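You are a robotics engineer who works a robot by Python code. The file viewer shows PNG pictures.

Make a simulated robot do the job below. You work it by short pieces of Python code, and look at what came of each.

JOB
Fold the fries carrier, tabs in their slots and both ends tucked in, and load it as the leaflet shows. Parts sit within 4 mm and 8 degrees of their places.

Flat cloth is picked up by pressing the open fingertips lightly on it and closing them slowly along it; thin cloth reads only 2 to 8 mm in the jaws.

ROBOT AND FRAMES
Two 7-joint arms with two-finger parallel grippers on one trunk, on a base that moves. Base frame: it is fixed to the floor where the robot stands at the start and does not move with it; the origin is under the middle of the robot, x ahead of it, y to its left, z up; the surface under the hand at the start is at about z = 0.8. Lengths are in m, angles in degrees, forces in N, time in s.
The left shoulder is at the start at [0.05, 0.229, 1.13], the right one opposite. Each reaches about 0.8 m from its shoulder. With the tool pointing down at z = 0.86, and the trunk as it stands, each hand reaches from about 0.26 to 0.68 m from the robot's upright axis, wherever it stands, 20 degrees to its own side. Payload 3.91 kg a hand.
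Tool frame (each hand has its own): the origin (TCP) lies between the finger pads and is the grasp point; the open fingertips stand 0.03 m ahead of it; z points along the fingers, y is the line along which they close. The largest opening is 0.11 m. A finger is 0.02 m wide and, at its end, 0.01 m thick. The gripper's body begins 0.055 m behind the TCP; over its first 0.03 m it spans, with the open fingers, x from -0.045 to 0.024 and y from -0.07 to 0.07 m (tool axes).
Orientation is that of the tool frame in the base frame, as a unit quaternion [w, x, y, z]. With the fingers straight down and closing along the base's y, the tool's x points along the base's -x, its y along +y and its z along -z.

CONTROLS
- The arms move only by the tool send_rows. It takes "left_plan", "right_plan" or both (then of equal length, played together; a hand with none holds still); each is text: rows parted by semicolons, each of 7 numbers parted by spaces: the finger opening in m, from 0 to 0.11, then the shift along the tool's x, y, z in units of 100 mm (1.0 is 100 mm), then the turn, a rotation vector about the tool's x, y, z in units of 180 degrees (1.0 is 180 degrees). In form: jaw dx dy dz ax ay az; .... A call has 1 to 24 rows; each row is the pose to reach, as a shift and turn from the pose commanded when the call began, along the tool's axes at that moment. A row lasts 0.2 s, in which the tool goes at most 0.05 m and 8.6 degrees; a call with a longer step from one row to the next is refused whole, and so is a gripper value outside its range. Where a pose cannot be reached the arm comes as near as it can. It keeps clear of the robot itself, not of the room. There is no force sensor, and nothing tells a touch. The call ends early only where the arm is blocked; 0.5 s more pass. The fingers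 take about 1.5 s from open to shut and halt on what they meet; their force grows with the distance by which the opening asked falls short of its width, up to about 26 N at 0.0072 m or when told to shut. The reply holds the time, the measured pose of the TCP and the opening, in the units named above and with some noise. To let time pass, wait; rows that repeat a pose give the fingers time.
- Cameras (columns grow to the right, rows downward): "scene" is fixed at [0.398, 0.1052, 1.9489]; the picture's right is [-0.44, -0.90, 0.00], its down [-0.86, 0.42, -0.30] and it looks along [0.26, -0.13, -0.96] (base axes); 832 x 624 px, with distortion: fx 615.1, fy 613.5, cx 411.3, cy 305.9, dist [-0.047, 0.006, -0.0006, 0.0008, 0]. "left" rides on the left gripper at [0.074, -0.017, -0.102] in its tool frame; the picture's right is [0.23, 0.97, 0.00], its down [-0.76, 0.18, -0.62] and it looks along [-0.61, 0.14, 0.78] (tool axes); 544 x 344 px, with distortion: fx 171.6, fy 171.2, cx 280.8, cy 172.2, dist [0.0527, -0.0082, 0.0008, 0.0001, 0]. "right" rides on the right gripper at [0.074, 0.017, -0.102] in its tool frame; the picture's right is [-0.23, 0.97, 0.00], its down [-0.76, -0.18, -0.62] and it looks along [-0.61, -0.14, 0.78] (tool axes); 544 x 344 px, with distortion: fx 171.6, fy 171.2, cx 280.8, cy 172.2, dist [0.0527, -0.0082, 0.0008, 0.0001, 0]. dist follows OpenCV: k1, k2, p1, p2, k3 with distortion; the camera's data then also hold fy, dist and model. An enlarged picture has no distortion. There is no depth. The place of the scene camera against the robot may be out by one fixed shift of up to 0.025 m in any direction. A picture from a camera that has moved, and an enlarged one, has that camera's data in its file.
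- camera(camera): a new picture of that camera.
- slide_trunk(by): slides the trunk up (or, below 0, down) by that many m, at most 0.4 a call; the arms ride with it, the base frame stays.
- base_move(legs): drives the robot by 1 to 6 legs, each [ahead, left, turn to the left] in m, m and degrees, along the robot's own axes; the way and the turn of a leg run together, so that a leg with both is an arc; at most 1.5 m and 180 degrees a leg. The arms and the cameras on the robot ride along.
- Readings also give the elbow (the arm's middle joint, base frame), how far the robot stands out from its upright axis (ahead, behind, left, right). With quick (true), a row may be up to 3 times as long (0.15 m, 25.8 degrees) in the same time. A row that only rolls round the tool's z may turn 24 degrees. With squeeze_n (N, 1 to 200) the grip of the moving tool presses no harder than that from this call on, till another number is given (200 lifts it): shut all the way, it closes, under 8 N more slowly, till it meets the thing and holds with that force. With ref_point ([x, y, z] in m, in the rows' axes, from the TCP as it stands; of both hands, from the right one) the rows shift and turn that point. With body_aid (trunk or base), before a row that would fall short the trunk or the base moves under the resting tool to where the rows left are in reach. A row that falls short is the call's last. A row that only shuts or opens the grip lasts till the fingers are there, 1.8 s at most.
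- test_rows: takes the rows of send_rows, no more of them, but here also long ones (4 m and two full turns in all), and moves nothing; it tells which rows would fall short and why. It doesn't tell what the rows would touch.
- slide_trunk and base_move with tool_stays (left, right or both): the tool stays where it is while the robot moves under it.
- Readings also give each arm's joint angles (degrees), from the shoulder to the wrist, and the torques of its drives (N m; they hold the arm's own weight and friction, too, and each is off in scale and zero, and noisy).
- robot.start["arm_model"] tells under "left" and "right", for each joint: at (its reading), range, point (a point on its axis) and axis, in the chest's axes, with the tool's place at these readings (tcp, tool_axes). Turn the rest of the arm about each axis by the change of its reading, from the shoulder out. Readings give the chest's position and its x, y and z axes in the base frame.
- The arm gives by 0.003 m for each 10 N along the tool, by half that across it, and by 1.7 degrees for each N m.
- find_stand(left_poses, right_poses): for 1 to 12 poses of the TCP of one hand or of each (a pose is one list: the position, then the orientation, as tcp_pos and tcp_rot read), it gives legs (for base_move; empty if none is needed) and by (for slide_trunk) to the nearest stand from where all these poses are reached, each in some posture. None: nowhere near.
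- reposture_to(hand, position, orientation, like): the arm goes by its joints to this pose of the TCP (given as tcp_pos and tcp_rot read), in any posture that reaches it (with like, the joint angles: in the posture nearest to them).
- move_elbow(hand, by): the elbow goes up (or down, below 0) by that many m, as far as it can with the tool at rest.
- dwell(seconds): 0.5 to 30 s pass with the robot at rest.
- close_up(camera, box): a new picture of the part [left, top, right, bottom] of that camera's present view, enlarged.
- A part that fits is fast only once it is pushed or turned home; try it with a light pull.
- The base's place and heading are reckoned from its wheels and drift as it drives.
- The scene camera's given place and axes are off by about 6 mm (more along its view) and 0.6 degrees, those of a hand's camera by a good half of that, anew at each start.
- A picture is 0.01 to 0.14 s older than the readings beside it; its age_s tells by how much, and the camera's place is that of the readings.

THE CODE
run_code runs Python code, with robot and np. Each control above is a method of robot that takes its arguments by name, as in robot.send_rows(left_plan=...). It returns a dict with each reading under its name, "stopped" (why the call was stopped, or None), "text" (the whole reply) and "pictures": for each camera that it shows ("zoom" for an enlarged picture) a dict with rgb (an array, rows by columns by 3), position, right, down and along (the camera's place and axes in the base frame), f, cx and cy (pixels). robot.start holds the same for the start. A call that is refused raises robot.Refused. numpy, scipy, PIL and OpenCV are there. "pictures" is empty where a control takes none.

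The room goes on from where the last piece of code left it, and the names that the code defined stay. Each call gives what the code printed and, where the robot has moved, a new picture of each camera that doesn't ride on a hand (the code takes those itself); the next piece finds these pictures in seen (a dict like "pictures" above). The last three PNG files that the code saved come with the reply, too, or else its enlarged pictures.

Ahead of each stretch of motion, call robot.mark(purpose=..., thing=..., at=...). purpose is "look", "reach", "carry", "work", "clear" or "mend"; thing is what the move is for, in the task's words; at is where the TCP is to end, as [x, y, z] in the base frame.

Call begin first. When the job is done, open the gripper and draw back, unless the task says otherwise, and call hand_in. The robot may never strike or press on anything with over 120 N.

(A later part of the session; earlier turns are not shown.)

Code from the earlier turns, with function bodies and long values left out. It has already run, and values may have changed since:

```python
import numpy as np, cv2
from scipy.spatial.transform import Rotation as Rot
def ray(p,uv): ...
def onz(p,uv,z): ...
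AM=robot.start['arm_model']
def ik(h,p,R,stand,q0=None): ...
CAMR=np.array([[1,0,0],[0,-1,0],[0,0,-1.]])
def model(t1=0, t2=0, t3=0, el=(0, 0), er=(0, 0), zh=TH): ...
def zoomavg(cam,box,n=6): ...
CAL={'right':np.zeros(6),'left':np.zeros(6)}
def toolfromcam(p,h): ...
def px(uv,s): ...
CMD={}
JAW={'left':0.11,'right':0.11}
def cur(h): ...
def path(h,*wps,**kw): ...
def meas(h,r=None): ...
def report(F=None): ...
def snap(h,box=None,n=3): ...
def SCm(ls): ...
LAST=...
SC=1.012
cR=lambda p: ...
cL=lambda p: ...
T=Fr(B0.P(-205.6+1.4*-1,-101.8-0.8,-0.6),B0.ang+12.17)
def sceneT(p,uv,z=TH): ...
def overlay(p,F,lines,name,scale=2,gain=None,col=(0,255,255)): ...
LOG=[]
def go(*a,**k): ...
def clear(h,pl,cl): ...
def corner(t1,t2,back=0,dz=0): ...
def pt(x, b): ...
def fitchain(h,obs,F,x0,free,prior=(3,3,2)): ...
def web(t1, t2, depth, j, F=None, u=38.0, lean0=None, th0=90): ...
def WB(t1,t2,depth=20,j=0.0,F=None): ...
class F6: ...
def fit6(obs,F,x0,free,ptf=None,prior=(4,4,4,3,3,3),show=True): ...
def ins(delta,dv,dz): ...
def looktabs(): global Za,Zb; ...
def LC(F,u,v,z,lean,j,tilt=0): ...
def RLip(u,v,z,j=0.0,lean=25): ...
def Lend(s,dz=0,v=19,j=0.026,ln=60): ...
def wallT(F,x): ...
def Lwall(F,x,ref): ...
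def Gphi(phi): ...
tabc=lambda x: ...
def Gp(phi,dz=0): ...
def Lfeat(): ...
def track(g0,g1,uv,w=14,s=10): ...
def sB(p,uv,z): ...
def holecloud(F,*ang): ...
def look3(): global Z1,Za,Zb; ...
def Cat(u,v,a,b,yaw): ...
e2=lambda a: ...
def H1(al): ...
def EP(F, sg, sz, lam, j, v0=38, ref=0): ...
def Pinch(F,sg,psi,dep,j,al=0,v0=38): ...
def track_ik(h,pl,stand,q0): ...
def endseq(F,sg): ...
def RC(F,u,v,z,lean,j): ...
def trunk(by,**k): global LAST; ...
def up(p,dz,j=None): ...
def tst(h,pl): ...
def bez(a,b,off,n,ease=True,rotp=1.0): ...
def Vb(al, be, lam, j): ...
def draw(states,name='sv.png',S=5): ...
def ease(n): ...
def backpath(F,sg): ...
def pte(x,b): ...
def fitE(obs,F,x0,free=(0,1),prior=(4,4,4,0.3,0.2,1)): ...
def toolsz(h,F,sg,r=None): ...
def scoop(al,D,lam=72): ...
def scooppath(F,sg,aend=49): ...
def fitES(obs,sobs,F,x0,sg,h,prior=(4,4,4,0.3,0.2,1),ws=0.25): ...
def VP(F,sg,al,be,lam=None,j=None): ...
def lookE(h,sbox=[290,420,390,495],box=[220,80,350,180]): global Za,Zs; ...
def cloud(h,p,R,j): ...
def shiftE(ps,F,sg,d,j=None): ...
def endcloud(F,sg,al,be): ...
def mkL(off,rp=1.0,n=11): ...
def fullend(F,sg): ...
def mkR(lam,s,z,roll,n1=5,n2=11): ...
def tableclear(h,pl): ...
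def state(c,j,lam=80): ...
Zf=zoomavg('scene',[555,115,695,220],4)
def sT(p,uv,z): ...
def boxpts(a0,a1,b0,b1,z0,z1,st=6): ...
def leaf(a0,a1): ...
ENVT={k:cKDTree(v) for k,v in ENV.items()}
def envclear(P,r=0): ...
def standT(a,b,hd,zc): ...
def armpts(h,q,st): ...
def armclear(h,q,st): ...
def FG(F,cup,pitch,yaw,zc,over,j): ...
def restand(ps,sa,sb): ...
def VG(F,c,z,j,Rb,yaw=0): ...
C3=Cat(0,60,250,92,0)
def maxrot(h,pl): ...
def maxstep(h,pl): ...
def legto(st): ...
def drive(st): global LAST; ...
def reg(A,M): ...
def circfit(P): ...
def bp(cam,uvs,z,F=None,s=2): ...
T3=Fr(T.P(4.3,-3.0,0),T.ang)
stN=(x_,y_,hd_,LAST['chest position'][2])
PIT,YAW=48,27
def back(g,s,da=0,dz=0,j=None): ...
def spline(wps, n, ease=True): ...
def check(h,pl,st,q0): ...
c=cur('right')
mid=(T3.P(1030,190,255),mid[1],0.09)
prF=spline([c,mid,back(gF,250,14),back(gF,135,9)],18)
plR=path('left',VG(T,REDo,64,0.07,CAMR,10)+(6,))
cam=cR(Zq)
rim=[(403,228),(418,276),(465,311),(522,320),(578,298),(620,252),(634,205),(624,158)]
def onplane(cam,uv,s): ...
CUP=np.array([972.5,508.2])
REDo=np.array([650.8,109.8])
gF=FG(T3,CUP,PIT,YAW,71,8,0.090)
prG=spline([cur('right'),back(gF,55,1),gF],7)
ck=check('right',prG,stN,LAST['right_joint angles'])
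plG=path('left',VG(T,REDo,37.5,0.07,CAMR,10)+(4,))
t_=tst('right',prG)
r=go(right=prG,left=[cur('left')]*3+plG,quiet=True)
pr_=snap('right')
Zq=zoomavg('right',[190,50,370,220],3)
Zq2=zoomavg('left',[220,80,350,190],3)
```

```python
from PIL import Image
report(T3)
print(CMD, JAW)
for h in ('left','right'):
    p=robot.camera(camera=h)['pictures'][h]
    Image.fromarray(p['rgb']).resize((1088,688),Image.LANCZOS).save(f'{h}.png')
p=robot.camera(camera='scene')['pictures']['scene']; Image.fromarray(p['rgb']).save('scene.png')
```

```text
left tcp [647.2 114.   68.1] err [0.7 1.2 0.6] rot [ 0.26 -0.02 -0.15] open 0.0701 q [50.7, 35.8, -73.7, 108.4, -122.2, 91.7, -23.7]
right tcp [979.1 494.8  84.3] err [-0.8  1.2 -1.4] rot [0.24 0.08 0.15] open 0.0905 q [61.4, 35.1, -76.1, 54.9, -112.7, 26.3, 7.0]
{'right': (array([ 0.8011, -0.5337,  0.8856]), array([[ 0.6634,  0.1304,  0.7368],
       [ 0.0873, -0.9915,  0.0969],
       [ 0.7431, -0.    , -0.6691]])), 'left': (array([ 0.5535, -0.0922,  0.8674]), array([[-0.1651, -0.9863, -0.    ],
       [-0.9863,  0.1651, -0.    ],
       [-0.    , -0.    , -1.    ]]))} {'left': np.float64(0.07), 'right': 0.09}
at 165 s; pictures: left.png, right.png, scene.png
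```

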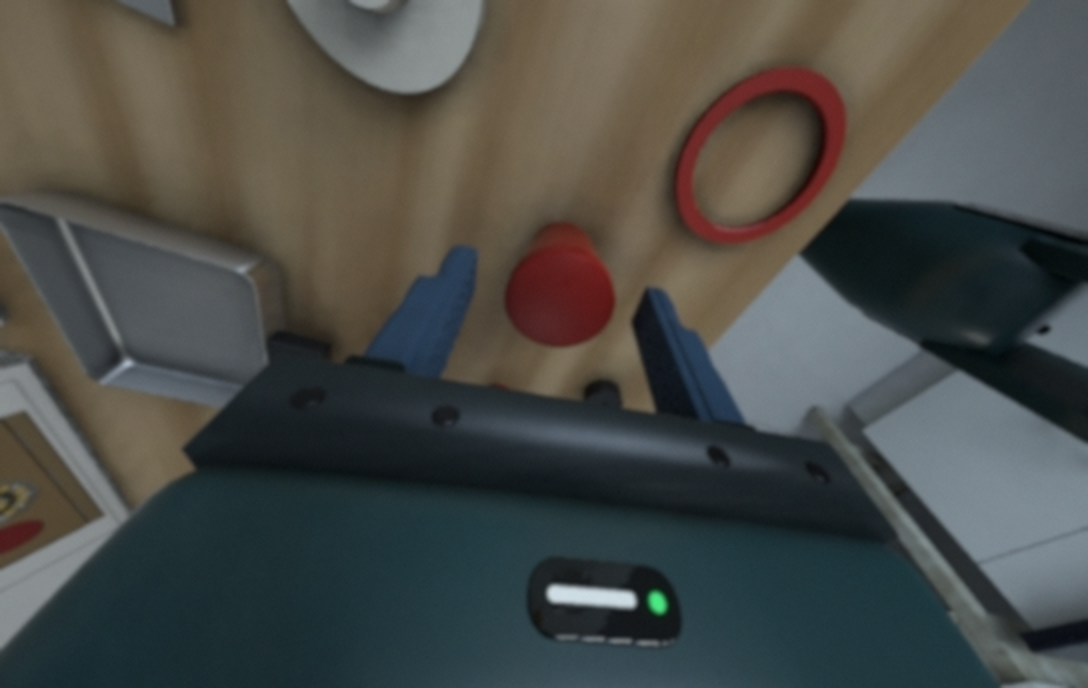

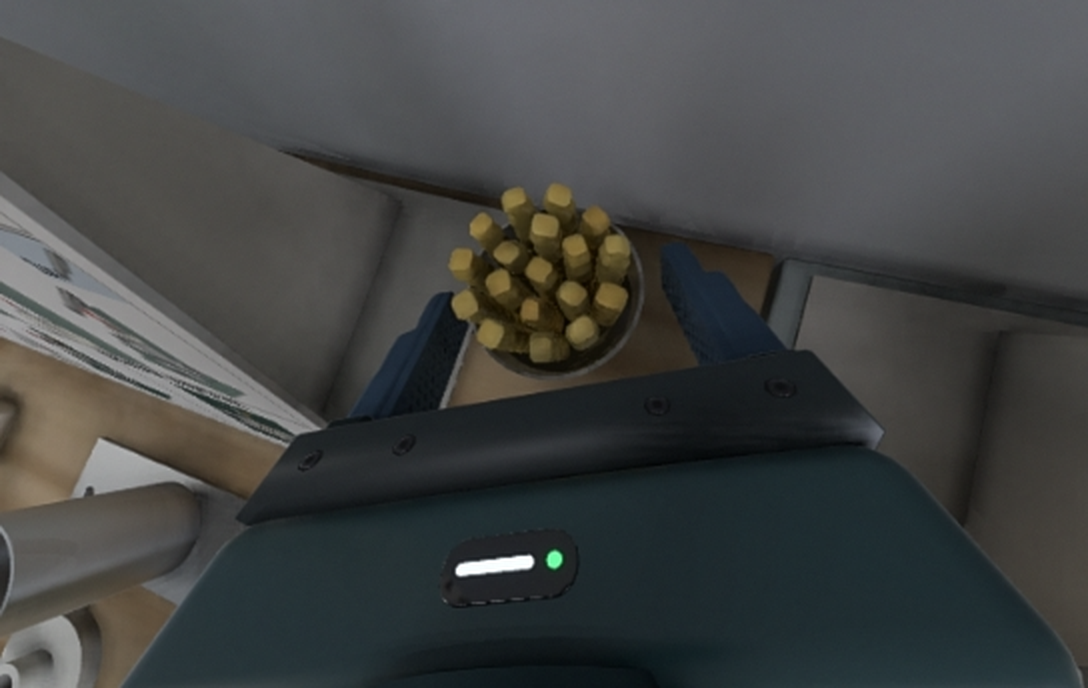

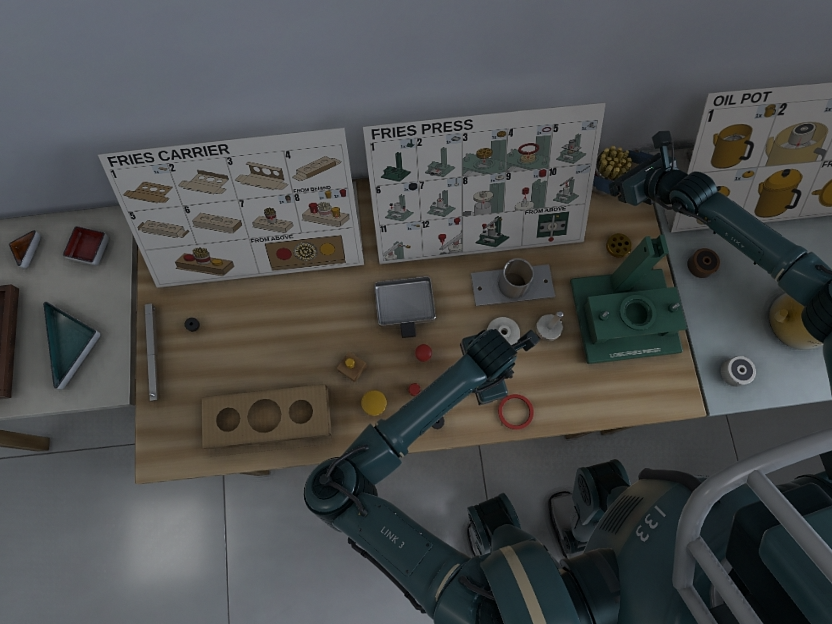

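```python
robot.mark(purpose="reach",thing="fries cup and red cup",at=[float(v) for v in CMD['right'][0]])
rPre=LAST
r=go(left=[(CMD['left'][0],CMD['left'][1],0.0)],right=[(CMD['right'][0],CMD['right'][1],0.0)],quiet=True,squeeze_n=12)
print(r['t']); report(T3); print(r['text'][:600])
for h in ('left','right'):
    p=robot.camera(camera=h)['pictures'][h]
    Image.fromarray(p['rgb']).resize((1088,688),Image.LANCZOS).save(f'{h}.png')
```

```text
167.0
left tcp [647.2 114.1  68.1] err [0.7 1.3 0.6] rot [ 0.2  -0.12 -0.15] open 0.0446 q [50.7, 35.8, -73.7, 108.4, -122.2, 91.7, -23.7]
right tcp [979.5 494.6  84.2] err [-0.4  1.  -1.5] rot [0.22 0.13 0.05] open 0.0697 q [61.4, 35.2, -76.1, 55.1, -112.8, 26.3, 7.1]
t: 167.0
left_tcp_pos: [0.5545, -0.0933, 0.868]
left_tcp_rot: [0.0, -0.645, 0.764, -0.002]
left_opening: 0.0446
left_joint angles: [50.7, 35.8, -73.7, 108.4, -122.2, 91.7, -23.7]
left_joint torques: [10.2, 0.73, 5.99, 2.6, 0.01, -0.01, -0.05]
left_elbow: [0.4619, 0.1972, 1.0576]
right_tcp_pos: [0.8022, -0.5336, 0.8841]
right_tcp_rot: [-0.027, 0.911, 0.06, 0.408]
right_opening: 0.0697
right_joint angles: [61.4, 35.2, -76.1, 55.1, -112.8, 26.3, 7.1]
right_joint torques: [17.3, 1.88, 7.37, 1.14, -0.04, -0.74, -0.01]
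right_elbow: [0.3747, -0.5897, 1.0991]
left joints allow a turn about the tool's
at 167 s; pictures: scene, left.png, right.png
```

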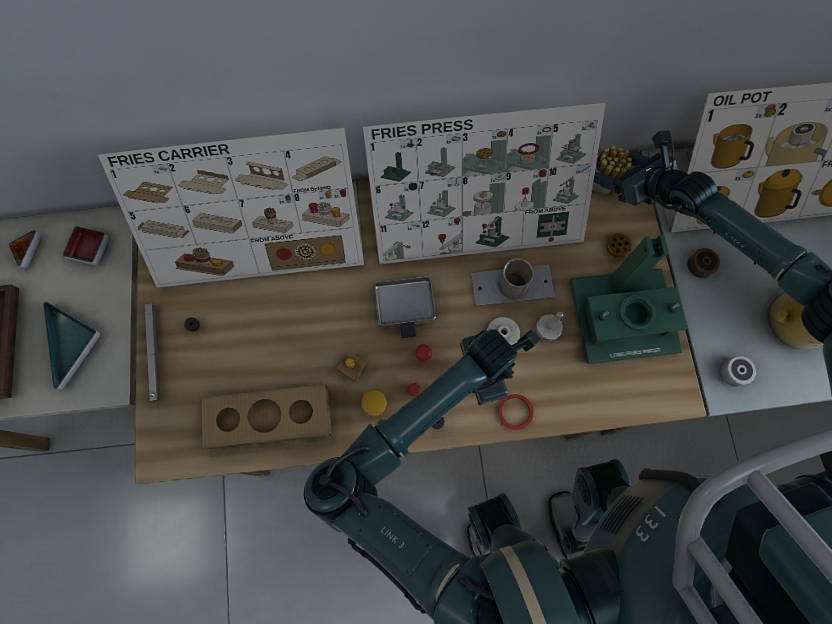

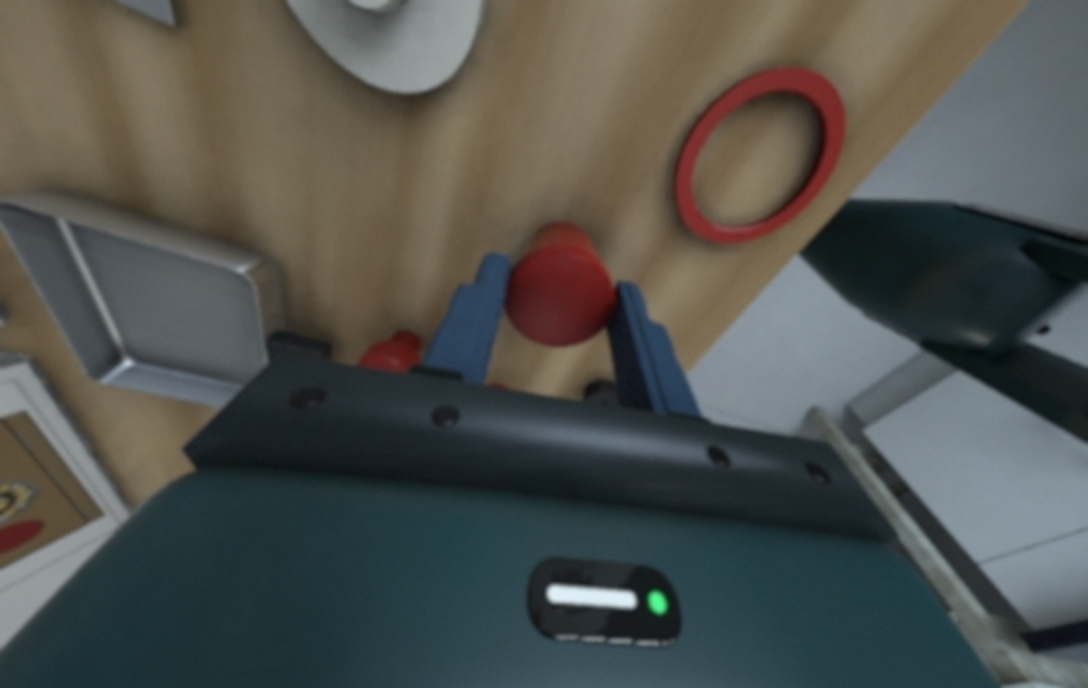

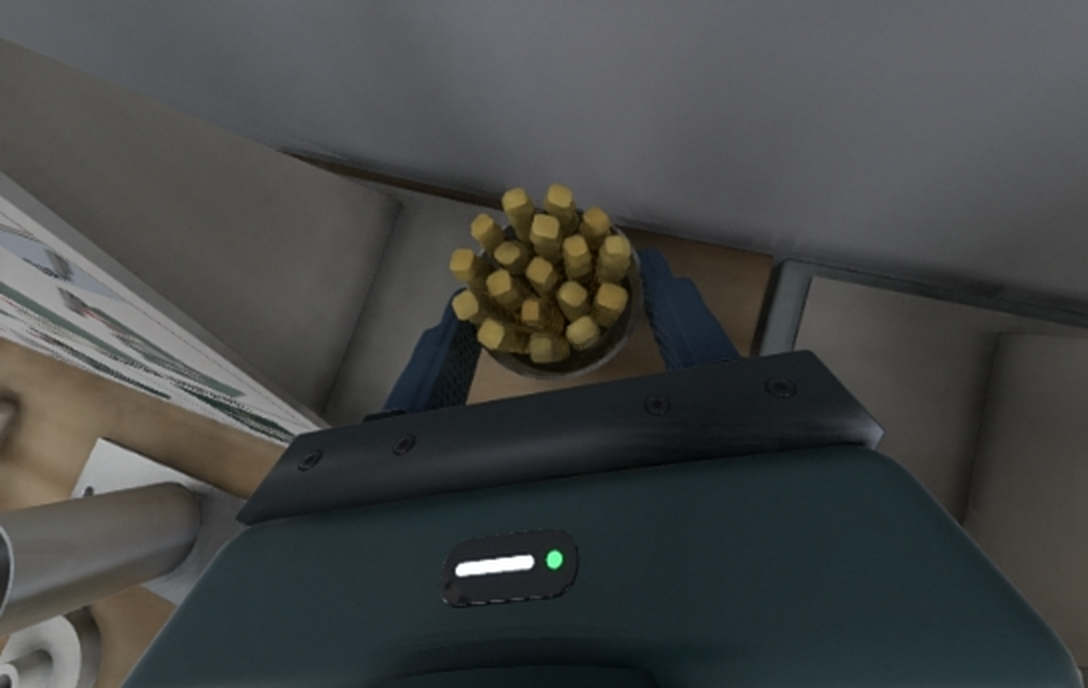

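```python
print(ENVT.keys())
for k,t in ENVT.items(): print(k,t.data.min(0).round(),t.data.max(0).round())
x,y,hd=LAST['robot x, y, heading']; stNow=(x,y,hd,LAST['chest position'][2]); print(stNow,stN)
def cupcloud(c,r0,r1,h,top=None):
    P=[]
    for z in np.linspace(0,h,9):
        r=r0+(r1-r0)*z/h
        P+=[(c[0]+r*np.cos(t),c[1]+r*np.sin(t),z) for t in np.linspace(0,2*np.pi,24,endpoint=False)]
    if top:
        for z in np.linspace(h,top,4): P+=[(c[0]+(r1+1)*np.cos(t),c[1]+(r1+1)*np.sin(t),z) for t in np.linspace(0,2*np.pi,24,endpoint=False)]
    return np.array(P)
gR=(CMD['right'][0].copy(),CMD['right'][1].copy(),0.0); gL=(CMD['left'][0].copy(),CMD['left'][1].copy(),0.0)
cw=np.array([T3.P(*p) for p in cupcloud(CUP,24,36.1,79.7,110)]); FCT=(cw-gR[0])@gR[1]   # in tool frame
def chk(h,pl,st,q0,j,CT=None):
    q=np.array(q0,float)
    for p in pl:
        q,e=ik(h,p[0],p[1],st,q); W=T3.inv(armpts(h,q,st)); pts=np.vstack([np.linspace(W[1],W[3],20),np.linspace(W[3],W[5],20)])
        c=envclear(T3.inv(cloud(h,p[0],p[1],j))); k=min(c,key=c.get)
        s=''
        if CT is not None:
            cc=T3.inv(p[0]+CT@p[1].T); c2=envclear(cc); k2=min(c2,key=c2.get); s=f'cup {k2} {c2[k2]} bottom {cc[:24].mean(0).round()}'
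        print(T3.inv(p[0]).round(),k,c[k],'arm',min(envclear(pts,58).values()),s,'q',q.round(),round(e,1))
stP=standT(270,-280,0,1.2214)
# candidates for the placing pose
for yaw in (30,45,60,75,90):
    g=FG(T,(250,92),48,yaw,71+1.6,8,0.07)
    q,e=ik('right',g[0],g[1],stP,LAST['right_joint angles']); print(yaw,q.round(),round(e,1))
print(np.array(AM['right']['range']).T)
```

```text
dict_keys(['leafL', 'leafR', 'wall', 'column', 'press', 'die', 'brown', 'pot', 'tube', 'table'])
leafL [620. 383.   0.] [910. 533. 258.]
leafR [1091.  383.    0.] [1296.  533.  258.]
wall [800. 582.   0.] [1200.  583.  500.]
column [944. 264.   0.] [984. 302. 207.]
press [864. 130.   0.] [1054.  302.  100.]
die [950. 338.   0.] [1004.  392.   16.]
brown [1105.  270.    0.] [1170.  335.   60.]
pot [1215.   60.    0.] [1400.  240.  220.]
tube [735. 285.   0.] [795. 345.  90.]
table [800.   0.  -1.] [1200.  580.    0.]
(0.1526, -0.1604, -8.7, 1.2207) (0.1526, -0.1607, -8.7, 1.2224)
30 [ 103.   -9. -144.  122. -161.   66.  140.] 23.9
45 [  11.   25.  -49.  122. -161.   61.   12.] 21.7
60 [  25.   35.  -63.  120. -150.   51.   11.] 0.0
75 [  45.   40.  -80.  115. -127.   38.   -3.] 0.0
90 [ 52.  39. -84. 107. -98.  38. -34.] 0.0
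[[ -66.  -23. -147.    2. -164. -115. -172.]
 [ 170.  147.  147.  144.  164.  115.  172.]]
at 167 s; pictures: none, as the robot has not moved
```

```python
def FP(F,c,yaw,zb,pitch=48): return FG(F,c,pitch,yaw,71+zb,8,0.0)
carR=restand(FP(T,(345,95),75,105),stP,stNow); carL=restand(VG(T,(80,92),37.5+95,0.0,CAMR,0),stP,stNow)
print(T3.inv(carR[0]),T3.inv(carL[0]))
w=[gR,back(gR,18,0,12),back(gR,90,5,45),FP(T3,(1000,330),38,232),FP(T3,(925,215),62,200),carR]
plR=spline(w,22)
chk('right',plR,stNow,LAST['right_joint angles'],0.07,FCT)
print(tst('right',plR))
```

```text
[864.2746 138.9166 190.0209] [588.2305  87.4834 161.8   ]
[983. 488.  98.] leafR 13 arm 29 cup table 12 bottom [975. 502.  12.] q [  64.   38.  -81.   60. -115.   27.   13.] 0.0
[989. 477. 118.] leafR 14 arm 35 cup table 32 bottom [981. 492.  32.] q [  66.   42.  -83.   67. -117.   28.   19.] 0.0
[997. 465. 141.] leafR 23 arm 46 cup leafL 43 bottom [990. 479.  56.] q [  68.   46.  -83.   74. -119.   31.   22.] 0.0
[1006.  451.  164.] column 30 arm 55 cup leafL 53 bottom [999. 466.  79.] q [  70.   51.  -82.   80. -119.   34.   24.] 0.0
[1014.  437.  186.] column 35 arm 66 cup leafR 54 bottom [1007.  452.  101.] q [  71.   54.  -81.   86. -119.   36.   25.] 0.0
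[1019.  421.  210.] column 39 arm 78 cup leafR 57 bottom [1011.  436.  124.] q [  72.   58.  -80.   91. -119.   39.   27.] 0.0
[1021.  404.  236.] column 47 arm 94 cup leafR 67 bottom [1013.  418.  150.] q [  74.   61.  -79.   97. -117.   43.   26.] 0.0
[1021.  385.  263.] column 69 arm 110 cup column 72 bottom [1013.  399.  177.] q [  76.   64.  -77.  102. -115.   46.   25.] 0.0
[1019.  366.  287.] column 75 arm 119 cup column 57 bottom [1010.  380.  201.] q [  77.   67.  -76.  106. -111.   49.   24.] 0.0
[1016.  346.  306.] column 78 arm 126 cup column 40 bottom [1007.  359.  220.] q [  79.   69.  -74.  110. -108.   51.   22.] 0.0
[1012.  326.  317.] column 83 arm 131 cup column 30 bottom [1002.  339.  231.] q [  79.   72.  -73.  114. -106.   52.   20.] 0.0
[1006.  306.  317.] column 83 arm 134 cup column 24 bottom [996. 318. 231.] q [  78.   74.  -72.  118. -104.   51.   19.] 0.0
[995. 282. 313.] column 79 arm 134 cup column 21 bottom [983. 294. 228.] q [  77.   75.  -71.  121. -102.   50.   16.] 0.0
[979. 257. 307.] column 72 arm 133 cup column 14 bottom [967. 268. 221.] q [  75.   76.  -70.  125. -100.   49.   13.] 0.0
[961. 233. 298.] column 64 arm 129 cup column 6 bottom [948. 243. 212.] q [ 73.  76. -70. 128. -99.  48.  10.] 0.0
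[944. 213. 289.] column 54 arm 123 cup column 21 bottom [930. 221. 203.] q [ 70.  75. -70. 130. -98.  47.   7.] 0.0
[929. 196. 278.] column 49 arm 115 cup column 42 bottom [914. 203. 192.] q [ 68.  73. -70. 131. -97.  46.   3.] 0.0
[914. 180. 263.] column 54 arm 104 cup column 61 bottom [899. 186. 177.] q [ 66.  71. -70. 132. -98.  45.  -0.] 0.0
[899. 166. 244.] column 64 arm 90 cup press 58 bottom [883. 170. 158.] q [ 63.  69. -71. 132. -99.  44.  -4.] 0.0
[884. 153. 223.] column 60 arm 74 cup press 37 bottom [868. 156. 137.] q [  59.   66.  -72.  131. -100.   43.   -8.] 0.0
[872. 144. 202.] column 58 arm 58 cup press 17 bottom [856. 146. 117.] q [  56.   63.  -72.  130. -100.   42.  -12.] 0.0
[864. 139. 190.] column 61 arm 47 cup press 5 bottom [848. 140. 104.] q [  54.   61.  -72.  128. -100.   42.  -15.] 0.0
every row is in reach
at 167 s; pictures: scene
```

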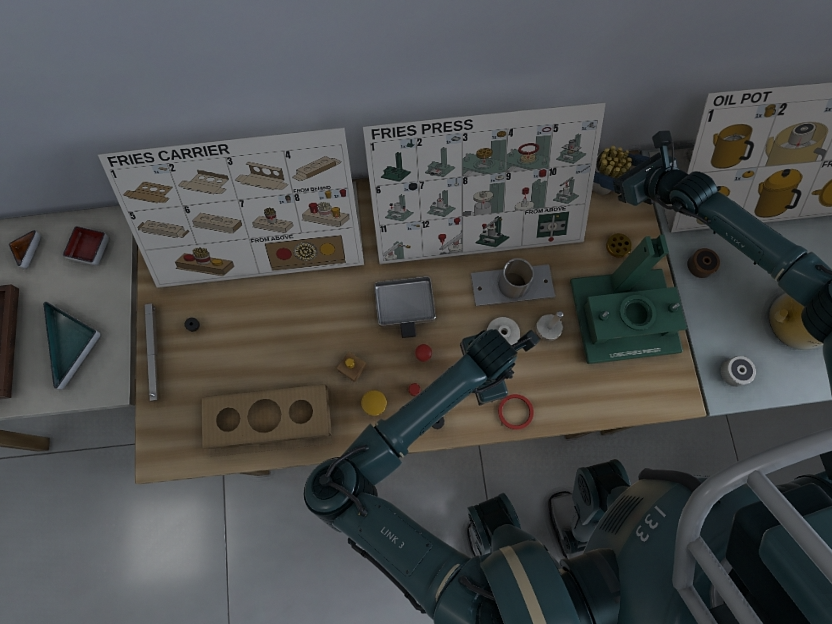

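```python
carR=restand(FP(T,(335,95),75,135),stP,stNow); carL=restand(VG(T,(80,92),37.5+100,0.0,CAMR,0),stP,stNow)
w=[gR,back(gR,16,0,14),back(gR,80,3,55),FP(T3,(995,345),37,252),FP(T3,(915,220),62,246),carR]
plR=spline(w,24)
chk('right',plR,stNow,LAST['right_joint angles'],0.07,FCT)
print(tst('right',plR))
plL=spline([gL,up(gL,45),carL],10)
print([T3.inv(p[0]).round().tolist() for p in plL])
print(tst('left',plL))
go(left=plL,right=plR,test=True)
def mx(h,pl):
    a=[cur(h)]+list(pl)
    return max(np.linalg.norm(b[0]-c[0]) for b,c in zip(a,a[1:])),max(np.degrees(Rot.from_matrix(b[1].T@c[1]).magnitude()) for b,c in zip(a,a[1:]))
print(mx('right',plR),mx('left',plL))
```

```text
[982. 489.  98.] leafR 13 arm 30 cup table 12 bottom [975. 503.  12.] q [  64.   38.  -81.   60. -114.   27.   13.] 0.0
[987. 480. 118.] leafR 15 arm 35 cup table 32 bottom [980. 494.  32.] q [  67.   41.  -83.   66. -116.   28.   18.] 0.0
[994. 469. 141.] leafR 21 arm 47 cup leafL 40 bottom [987. 483.  55.] q [  69.   45.  -83.   72. -118.   31.   21.] 0.0
[1002.  457.  164.] column 32 arm 57 cup leafL 47 bottom [994. 472.  78.] q [  70.   49.  -83.   78. -119.   33.   23.] 0.0
[1008.  445.  186.] column 39 arm 68 cup leafL 57 bottom [1001.  460.  101.] q [  72.   53.  -82.   83. -119.   36.   25.] 0.0
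[1012.  432.  209.] column 46 arm 80 cup leafR 61 bottom [1005.  447.  124.] q [  73.   56.  -81.   89. -118.   39.   26.] 0.0
[1015.  418.  236.] column 54 arm 95 cup leafR 67 bottom [1007.  432.  150.] q [  75.   59.  -80.   93. -117.   42.   26.] 0.0
[1015.  403.  264.] column 70 arm 111 cup leafR 80 bottom [1007.  417.  178.] q [  78.   61.  -79.   98. -114.   46.   25.] 0.0
[1014.  387.  291.] column 93 arm 120 cup column 76 bottom [1006.  401.  205.] q [  80.   64.  -78.  102. -111.   49.   24.] 0.0
[1012.  370.  314.] column 98 arm 128 cup column 64 bottom [1003.  384.  228.] q [  82.   66.  -76.  105. -108.   52.   23.] 0.0
[1009.  353.  330.] column 103 arm 133 cup column 56 bottom [1000.  366.  244.] q [  83.   67.  -75.  108. -106.   53.   21.] 0.0
[1005.  335.  338.] column 105 arm 136 cup column 51 bottom [996. 348. 252.] q [  84.   69.  -74.  112. -104.   54.   20.] 0.0
[999. 315. 338.] column 103 arm 138 cup column 45 bottom [989. 328. 252.] q [  83.   71.  -73.  115. -102.   54.   19.] 0.0
[987. 292. 337.] column 102 arm 138 cup column 44 bottom [976. 304. 251.] q [  82.   72.  -72.  119. -100.   54.   17.] 0.0
[971. 267. 336.] column 101 arm 138 cup column 43 bottom [959. 278. 250.] q [ 81.  73. -71. 123. -98.  53.  14.] 0.0
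[954. 243. 335.] column 100 arm 136 cup column 42 bottom [940. 252. 249.] q [ 80.  73. -70. 126. -95.  53.  12.] 0.0
[937. 222. 333.] column 98 arm 134 cup column 43 bottom [923. 230. 247.] q [ 79.  72. -70. 128. -93.  52.   9.] 0.0
[923. 205. 330.] column 97 arm 130 cup column 54 bottom [908. 212. 244.] q [ 78.  71. -69. 130. -92.  52.   7.] 0.0
[909. 189. 320.] column 95 arm 124 cup column 67 bottom [894. 195. 234.] q [ 77.  69. -69. 131. -91.  51.   4.] 0.0
[896. 175. 304.] column 95 arm 115 cup column 82 bottom [881. 180. 218.] q [ 74.  68. -70. 132. -92.  50.   2.] 0.0
[884. 161. 283.] column 97 arm 103 cup press 97 bottom [868. 165. 197.] q [ 71.  66. -71. 133. -94.  48.  -1.] 0.0
[871. 150. 257.] column 84 arm 89 cup press 72 bottom [855. 152. 172.] q [ 67.  64. -72. 132. -96.  46.  -5.] 0.0
[861. 141. 234.] column 75 arm 74 cup press 48 bottom [844. 143. 148.] q [ 63.  61. -73. 131. -98.  45.  -8.] 0.0
[854. 137. 220.] column 73 arm 64 cup press 34 bottom [838. 138. 134.] q [ 61.  60. -73. 130. -99.  45. -10.] 0.0
every row is in reach
[[646.0, 113.0, 76.0], [646.0, 113.0, 89.0], [646.0, 113.0, 104.0], [646.0, 113.0, 116.0], [643.0, 111.0, 128.0], [635.0, 108.0, 138.0], [624.0, 103.0, 148.0], [610.0, 97.0, 157.0], [597.0, 91.0, 163.0], [588.0, 87.0, 167.0]]
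every row is in reach
rows 24 hand gap 0.145 23
every row is in reach
(np.float64(0.03186590825843327), np.float64(5.455571544402831)) (np.float64(0.017417974964968788), np.float64(0.19072687527762694))
at 167 s; pictures: scene
```

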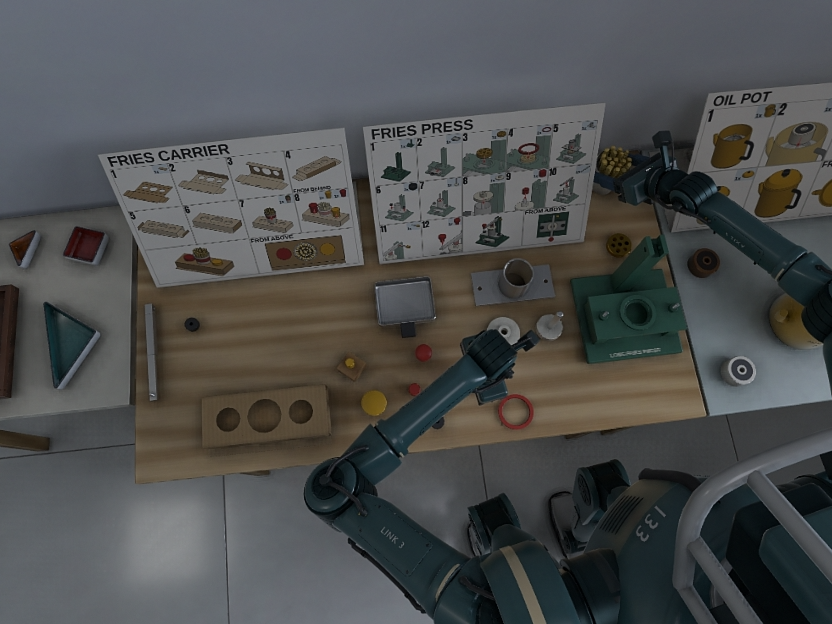

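```python
robot.mark(purpose="carry",thing="fries cup and red cup",at=[float(v) for v in carR[0]])
pR0=robot.camera(camera='right')['pictures']['right']; pL0=robot.camera(camera='left')['pictures']['left']
r=go(left=plL,right=plR,quiet=True)
print(r['t']); report(T3)
for h in ('left','right'):
    p=robot.camera(camera=h)['pictures'][h]
    Image.fromarray(p['rgb']).resize((1088,688),Image.LANCZOS).save(f'{h}.png')
```

```text
172.4
left tcp [589.9  87.4 166.3] err [ 1.7 -0.1 -0.5] rot [ 0.26 -0.01  0.1 ] open 0.0446 q [56.8, 48.9, -64.2, 122.2, -108.5, 100.5, -23.5]
right tcp [856.8 136.6 218.4] err [ 2.3 -0.4 -1.6] rot [ 0.22  0.01 -0.06] open 0.0696 q [62.6, 61.1, -75.5, 130.4, -98.3, 43.4, -10.8]
at 172 s; pictures: scene, left.png, right.png
```

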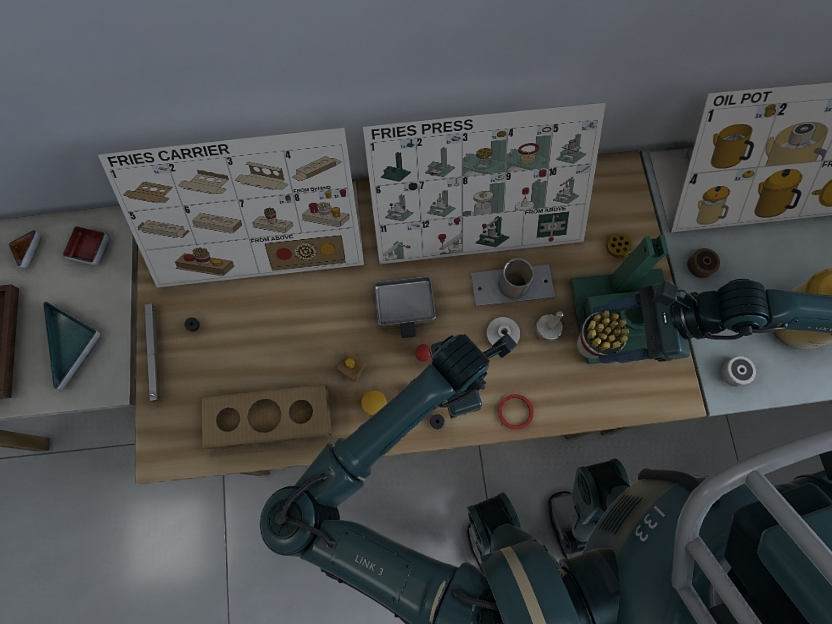

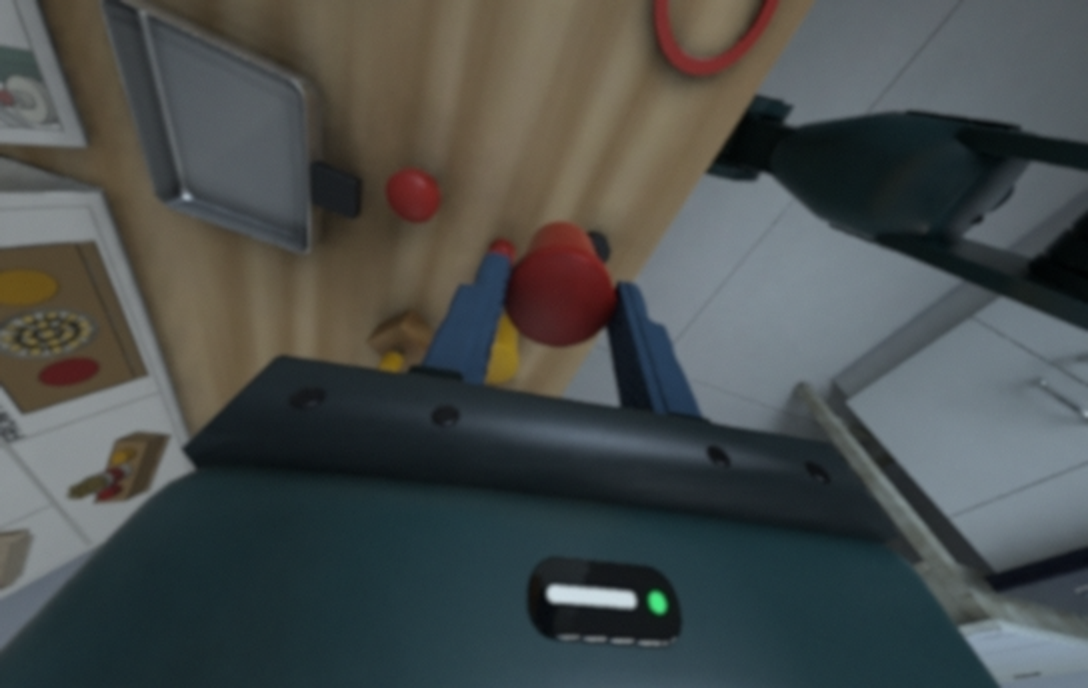

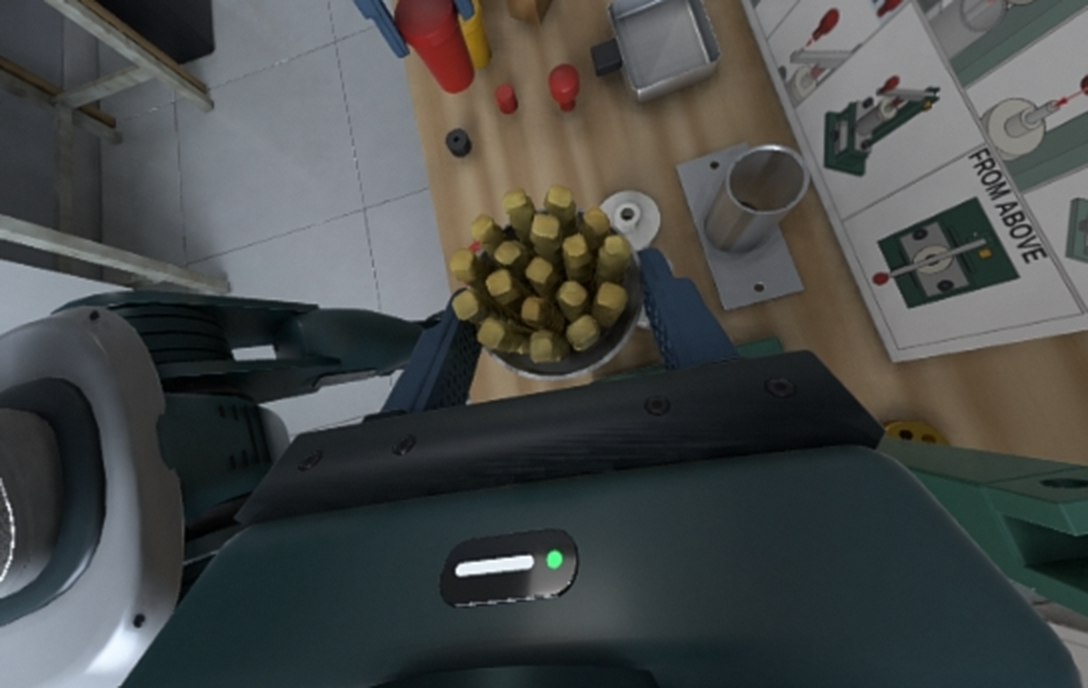

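```python
last=None
for r in LOG:
    s=tuple(r['robot x, y, heading'])
    if last is None or np.hypot(s[0]-last[0],s[1]-last[1])>0.01:
        print(r['t'],T.inv(np.array([s[0],s[1],0.8])).round()[:2],round(s[2]-T.ang,1),r['stopped']); last=s
print([ (k,v) for k,v in LAST.items() if k not in('text','pictures') and ('out' in k or 'chest' in k)])
print(legto(stP))
```

```text
40.2 [ 205. -280.] -4.4 None
159.0 [ 849. -245.] 10.8 None
[("left joints allow a turn about the tool's z of", [150.0, -200.0]), ("right joints allow a turn about the tool's z of", [180.0, -160.0]), ('stands out', [0.428, 0.295, 0.519, 0.553]), ('chest position', [0.1529, -0.1594, 1.2178]), ('chest axes', [[0.9891, -0.147, -0.0001], [0.147, 0.9891, 0.0], [0.0001, 0.0, 1.0]])]
[0.019991645362841794, 0.5804592860263809, -10.805743669606887]
at 172 s; pictures: none, as the robot has not moved
```

```python
robot.mark(purpose="carry",thing="fries cup and red cup to the carrier",at=[float(v) for v in FP(T,(335,95),75,135)[0]])
r=drive(stP); report(T)
PP={}
for h in ('left','right'):
    p=robot.camera(camera=h)['pictures'][h]; PP[h]=p
    overlay(p,C3,SCm(model(90,90,90,el=(90,90),er=(90,90),zh=0.8)),f'{h}.png',scale=2)
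```

```text
leg [  0.02    0.58  -10.806]
t 177.8 base in T [ 263.6 -280.7    0.1] 0.5057436696068862
left tcp [ 71.5  86.2 166.6] err [ 1.1 -3.4 -0.2] rot [ 0.28 -0.2   0.2 ] open 0.0446 q [56.8, 48.9, -64.2, 122.2, -108.5, 100.5, -23.5]
right tcp [342.6  87.5 219. ] err [ 1.5 -3.4 -1. ] rot [ 0.19 -0.01  0.08] open 0.0696 q [62.5, 61.1, -75.6, 130.4, -98.4, 43.3, -10.7]
at 178 s; pictures: scene, left.png, right.png
```

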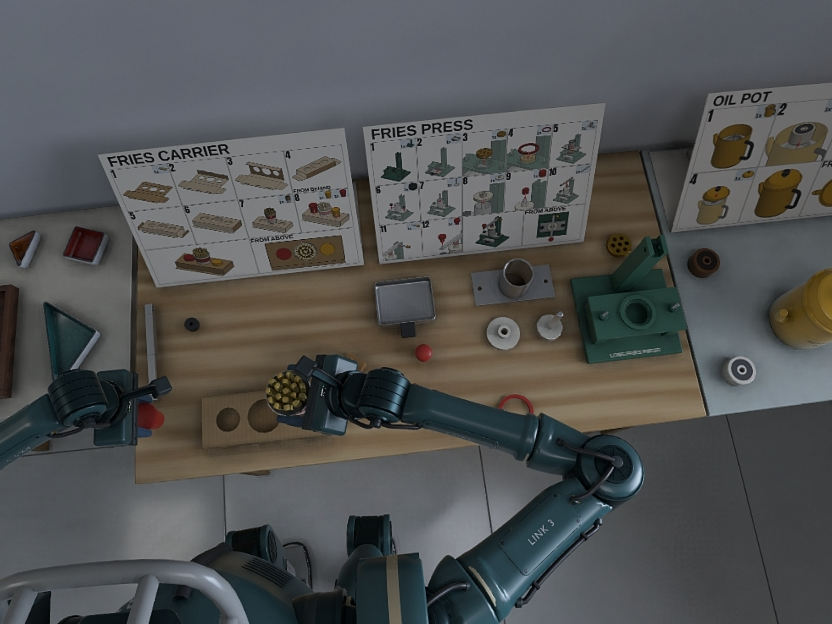

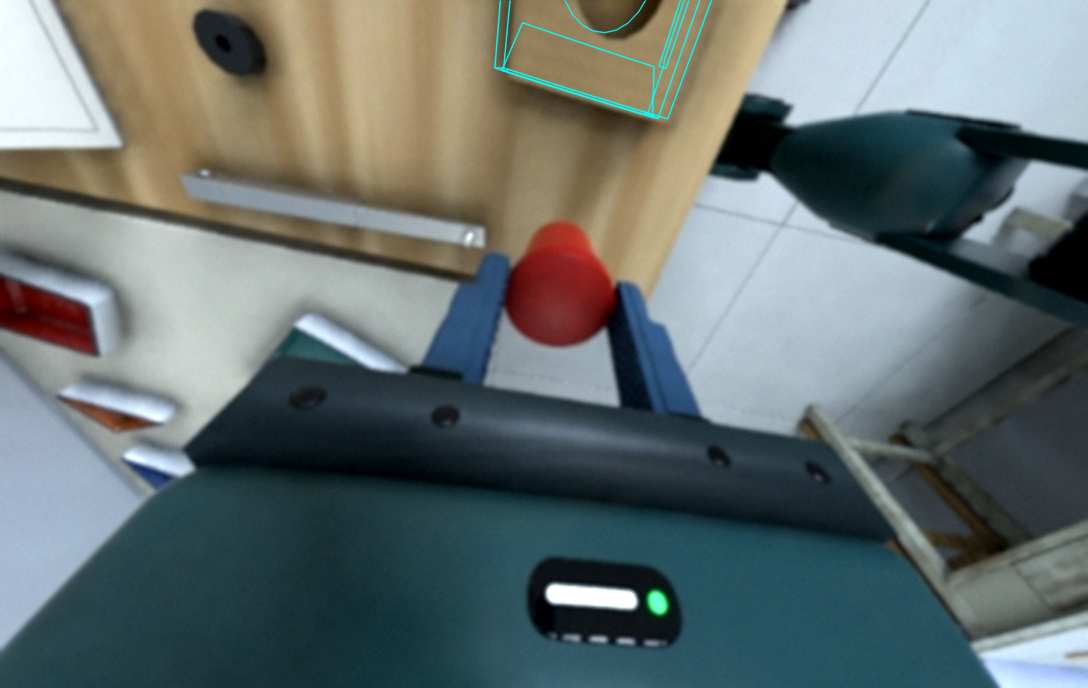

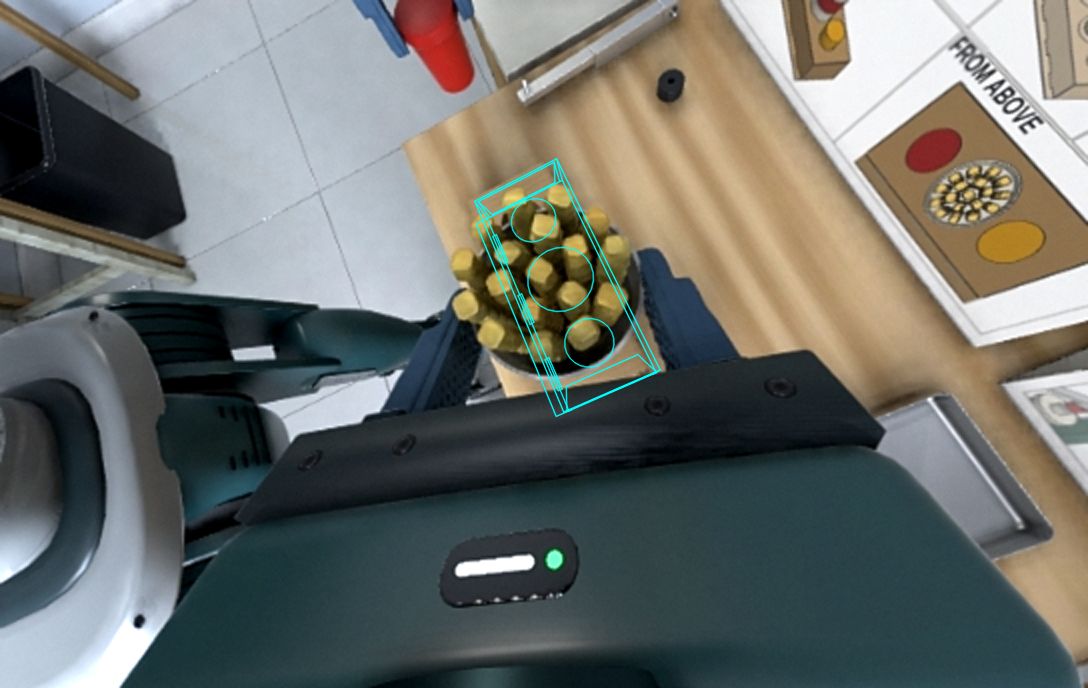

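```python
zL=zoomavg('left',[230,0,380,95],6); print(zL['rgb'].shape,zL['f'])
ML=SCm(model(90,90,90,el=(90,90),er=(90,90),zh=0.8))
overlay(cL(zL),C3,[], 'zL.png',scale=2)
zR=zoomavg('right',[170,0,360,120],6); print(zR['rgb'].shape,zR['f'])
overlay(cR(zR),C3,[], 'zR.png',scale=2)
zL2=zoomavg('left',[70,0,280,133],6)
overlay(cL(zL2),C3,[], 'zL2.png',scale=2)
print(CAL,SC)
```

```text
(346, 544, 3) 635.3
(346, 544, 3) 501.0
{'right': array([ 0.1519,  2.1942, -4.7036, -0.2176,  0.1302, -0.0425]), 'left': array([-1.9943,  0.6792, -0.1223,  0.0434, -0.1122, -0.2074])} 1.012
at 178 s; pictures: zL.png, zR.png, zL2.png
```

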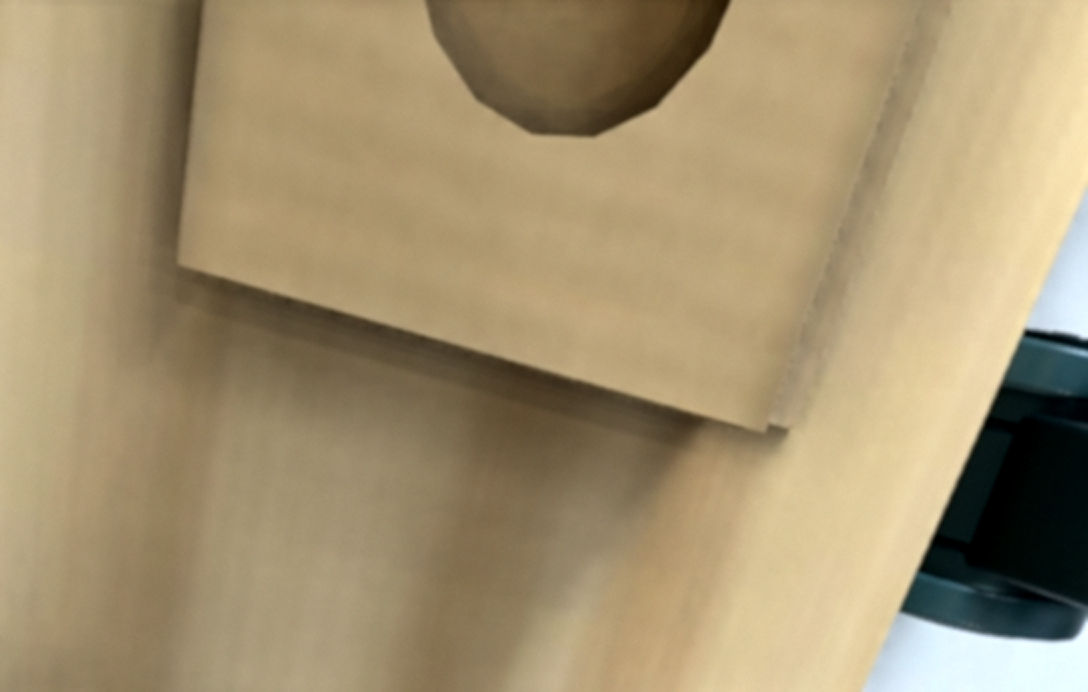

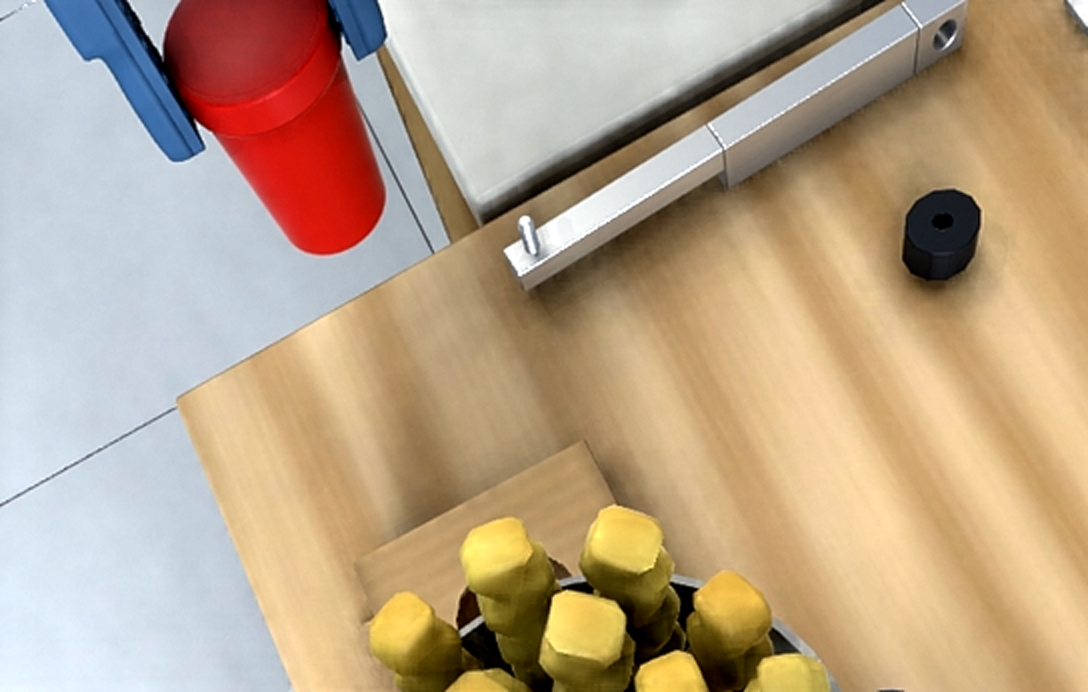

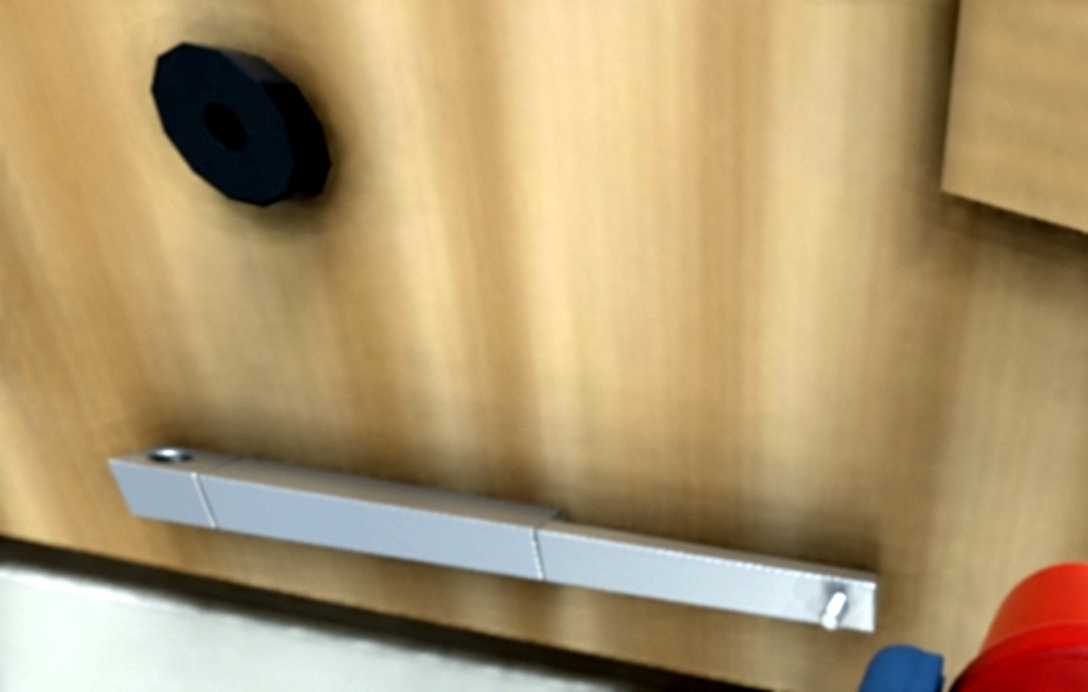

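```python
cl=cL(zL); cr=cR(zR)
cornL=bp(cl,[(177,264),(766,431)],35.8); print('L corners',cornL.round(1),np.linalg.norm(cornL[0]-cornL[1]))
print('L lip',bp(cl,[(790,429)],1.6).round(1))
hv=bp(cl,[(436,38),(477,100),(532,133),(595,136),(657,107),(708,50)],35.8); print(circfit(hv))
e=bp(cl,[(177,264),(203,2)],35.8); print('far edge',e.round(1),np.degrees(np.arctan2(*(e[1]-e[0])[1::-1])))
e=bp(cl,[(766,431),(921,4)],35.8); print('near edge',e.round(1),np.degrees(np.arctan2(*(e[1]-e[0])[1::-1])))
print('end edge ang',np.degrees(np.arctan2(*(cornL[0]-cornL[1])[1::-1]))-90)
cornR=bp(cr,[(584,441),(355,562)],35.8); print('R corners',cornR.round(1),np.linalg.norm(cornR[0]-cornR[1]),np.degrees(np.arctan2(*(cornR[0]-cornR[1])[1::-1]))-90)
tc=bp(cr,[(178,401),(296,690),(433,255),(880,2)],0); print('table',tc.round(1))
print(np.degrees(np.arctan2(*(tc[1]-tc[0])[1::-1])),np.degrees(np.arctan2(*(tc[3]-tc[0])[1::-1]))-90)
te=bp(cl,[(1086,185),(865,690)],0); print('table edge L',te.round(1),np.degrees(np.arctan2(*(te[0]-te[1])[1::-1])))
print('model corners',T.inv(C3.P(-114.4,105.8,35.8)),T.inv(C3.P(-114.4,14.3,35.8)))
# triangulate nut centre + corners between both hands
def tri(pa,ua,pb,ub):
    A=np.zeros((3,3));b=np.zeros(3);L=[]
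    for p,u in((pa,ua),(pb,ub)):
        v=ray(p,px([u],2))[0]; v=v/np.linalg.norm(v); M=np.eye(3)-np.outer(v,v); A+=M; b+=M@np.array(p['position']); L.append((M,np.array(p['position'])))
    X=np.linalg.solve(A,b); return T.inv(X).round(1),[round(np.linalg.norm(M@(X-o))*1000,1) for M,o in L]
print('nut',tri(cr,(942,221),cL(zL2),(224,127)))
print('c1',tri(cr,(584,441),cl,(177,264)),'c2',tri(cr,(355,562),cl,(766,431)))
print('pin',tri(cr,(526,220),cL(zL2),(831,622)))
```

```text
L corners [[131.  129.6  35.8]
 [132.5  37.3  35.8]] 92.28729694663414
L lip [[132.3  23.8   1.6]]
(array([179.4135,  84.0394]), np.float64(22.229596742080037), np.float64(0.06198939993451802))
far edge [[131.  129.6  35.8]
 [159.3 130.3  35.8]] 1.4891098629511454
near edge [[132.5  37.3  35.8]
 [181.9  38.   35.8]] 0.7727962547592814
end edge ang 0.9210304479380937
R corners [[134.6 130.1  35.8]
 [135.7  39.7  35.8]] 90.3972838270381 0.7139238524524103
table [[  0.5 -10.5  -0. ]
 [146.4  -8.2   0. ]
 [ -3.2 111.7  -0. ]
 [ -8.  312.1  -0. ]]
0.913783348928222 1.5005875036557086
table edge L [[175.   -8.6   0. ]
 [ 94.7 -10.9   0. ]] 1.6637472618785976
model corners [135.6 137.8  35.8] [135.6  46.3  35.8]
nut (array([103.9, 281.9,  13.9]), [np.float64(0.7), np.float64(0.7)])
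c1 (array([130.8, 130.4,  30.9]), [np.float64(0.2), np.float64(0.2)]) c2 (array([132.5,  37.6,  32.2]), [np.float64(1.3), np.float64(1.3)])
pin (array([ 28.4, 147.4,  22.9]), [np.float64(0.7), np.float64(0.7)])
at 178 s; pictures: none, as the robot has not moved
```

```python
zR2=zoomavg('right',[200,75,360,200],6); zL3=zoomavg('left',[220,95,345,185],6)
def toolF(p,h):
    t,R=toolfromcam(p,h); return F6(t,R)
# nominal cups in the tool frame
def cupT(g,F,c,rings):
    return [ (np.array([F.P(c[0]+r*np.cos(t),c[1]+r*np.sin(t),z) for t in np.linspace(0,2*np.pi,37)])-g[0])@g[1]*1000 for r,z in rings]
gRm=(T3.P(979.5,494.6,84.2),gR[1]); gLm=(T3.P(647.2,114.1,68.1),gL[1])
RF=cupT(gRm,T3,CUP,[(36.1,79.7)]); RL=cupT(gLm,T,REDo,[(22.7,48.7),(17,0)])
overlay(cR(zR2),toolF(zR2,'right'),RF,'a.png',scale=2)
overlay(cL(zL3),toolF(zL3,'left'),RL,'b.png',scale=2)
print([r[:-1].mean(0).round(1) for r in RF+RL])
```

```text
[array([ 6.9, -0.1, 14.4]), array([-0.9,  1.2, 19.4]), array([-0.9,  1.2, 68.1])]
at 178 s; pictures: a.png, b.png
```

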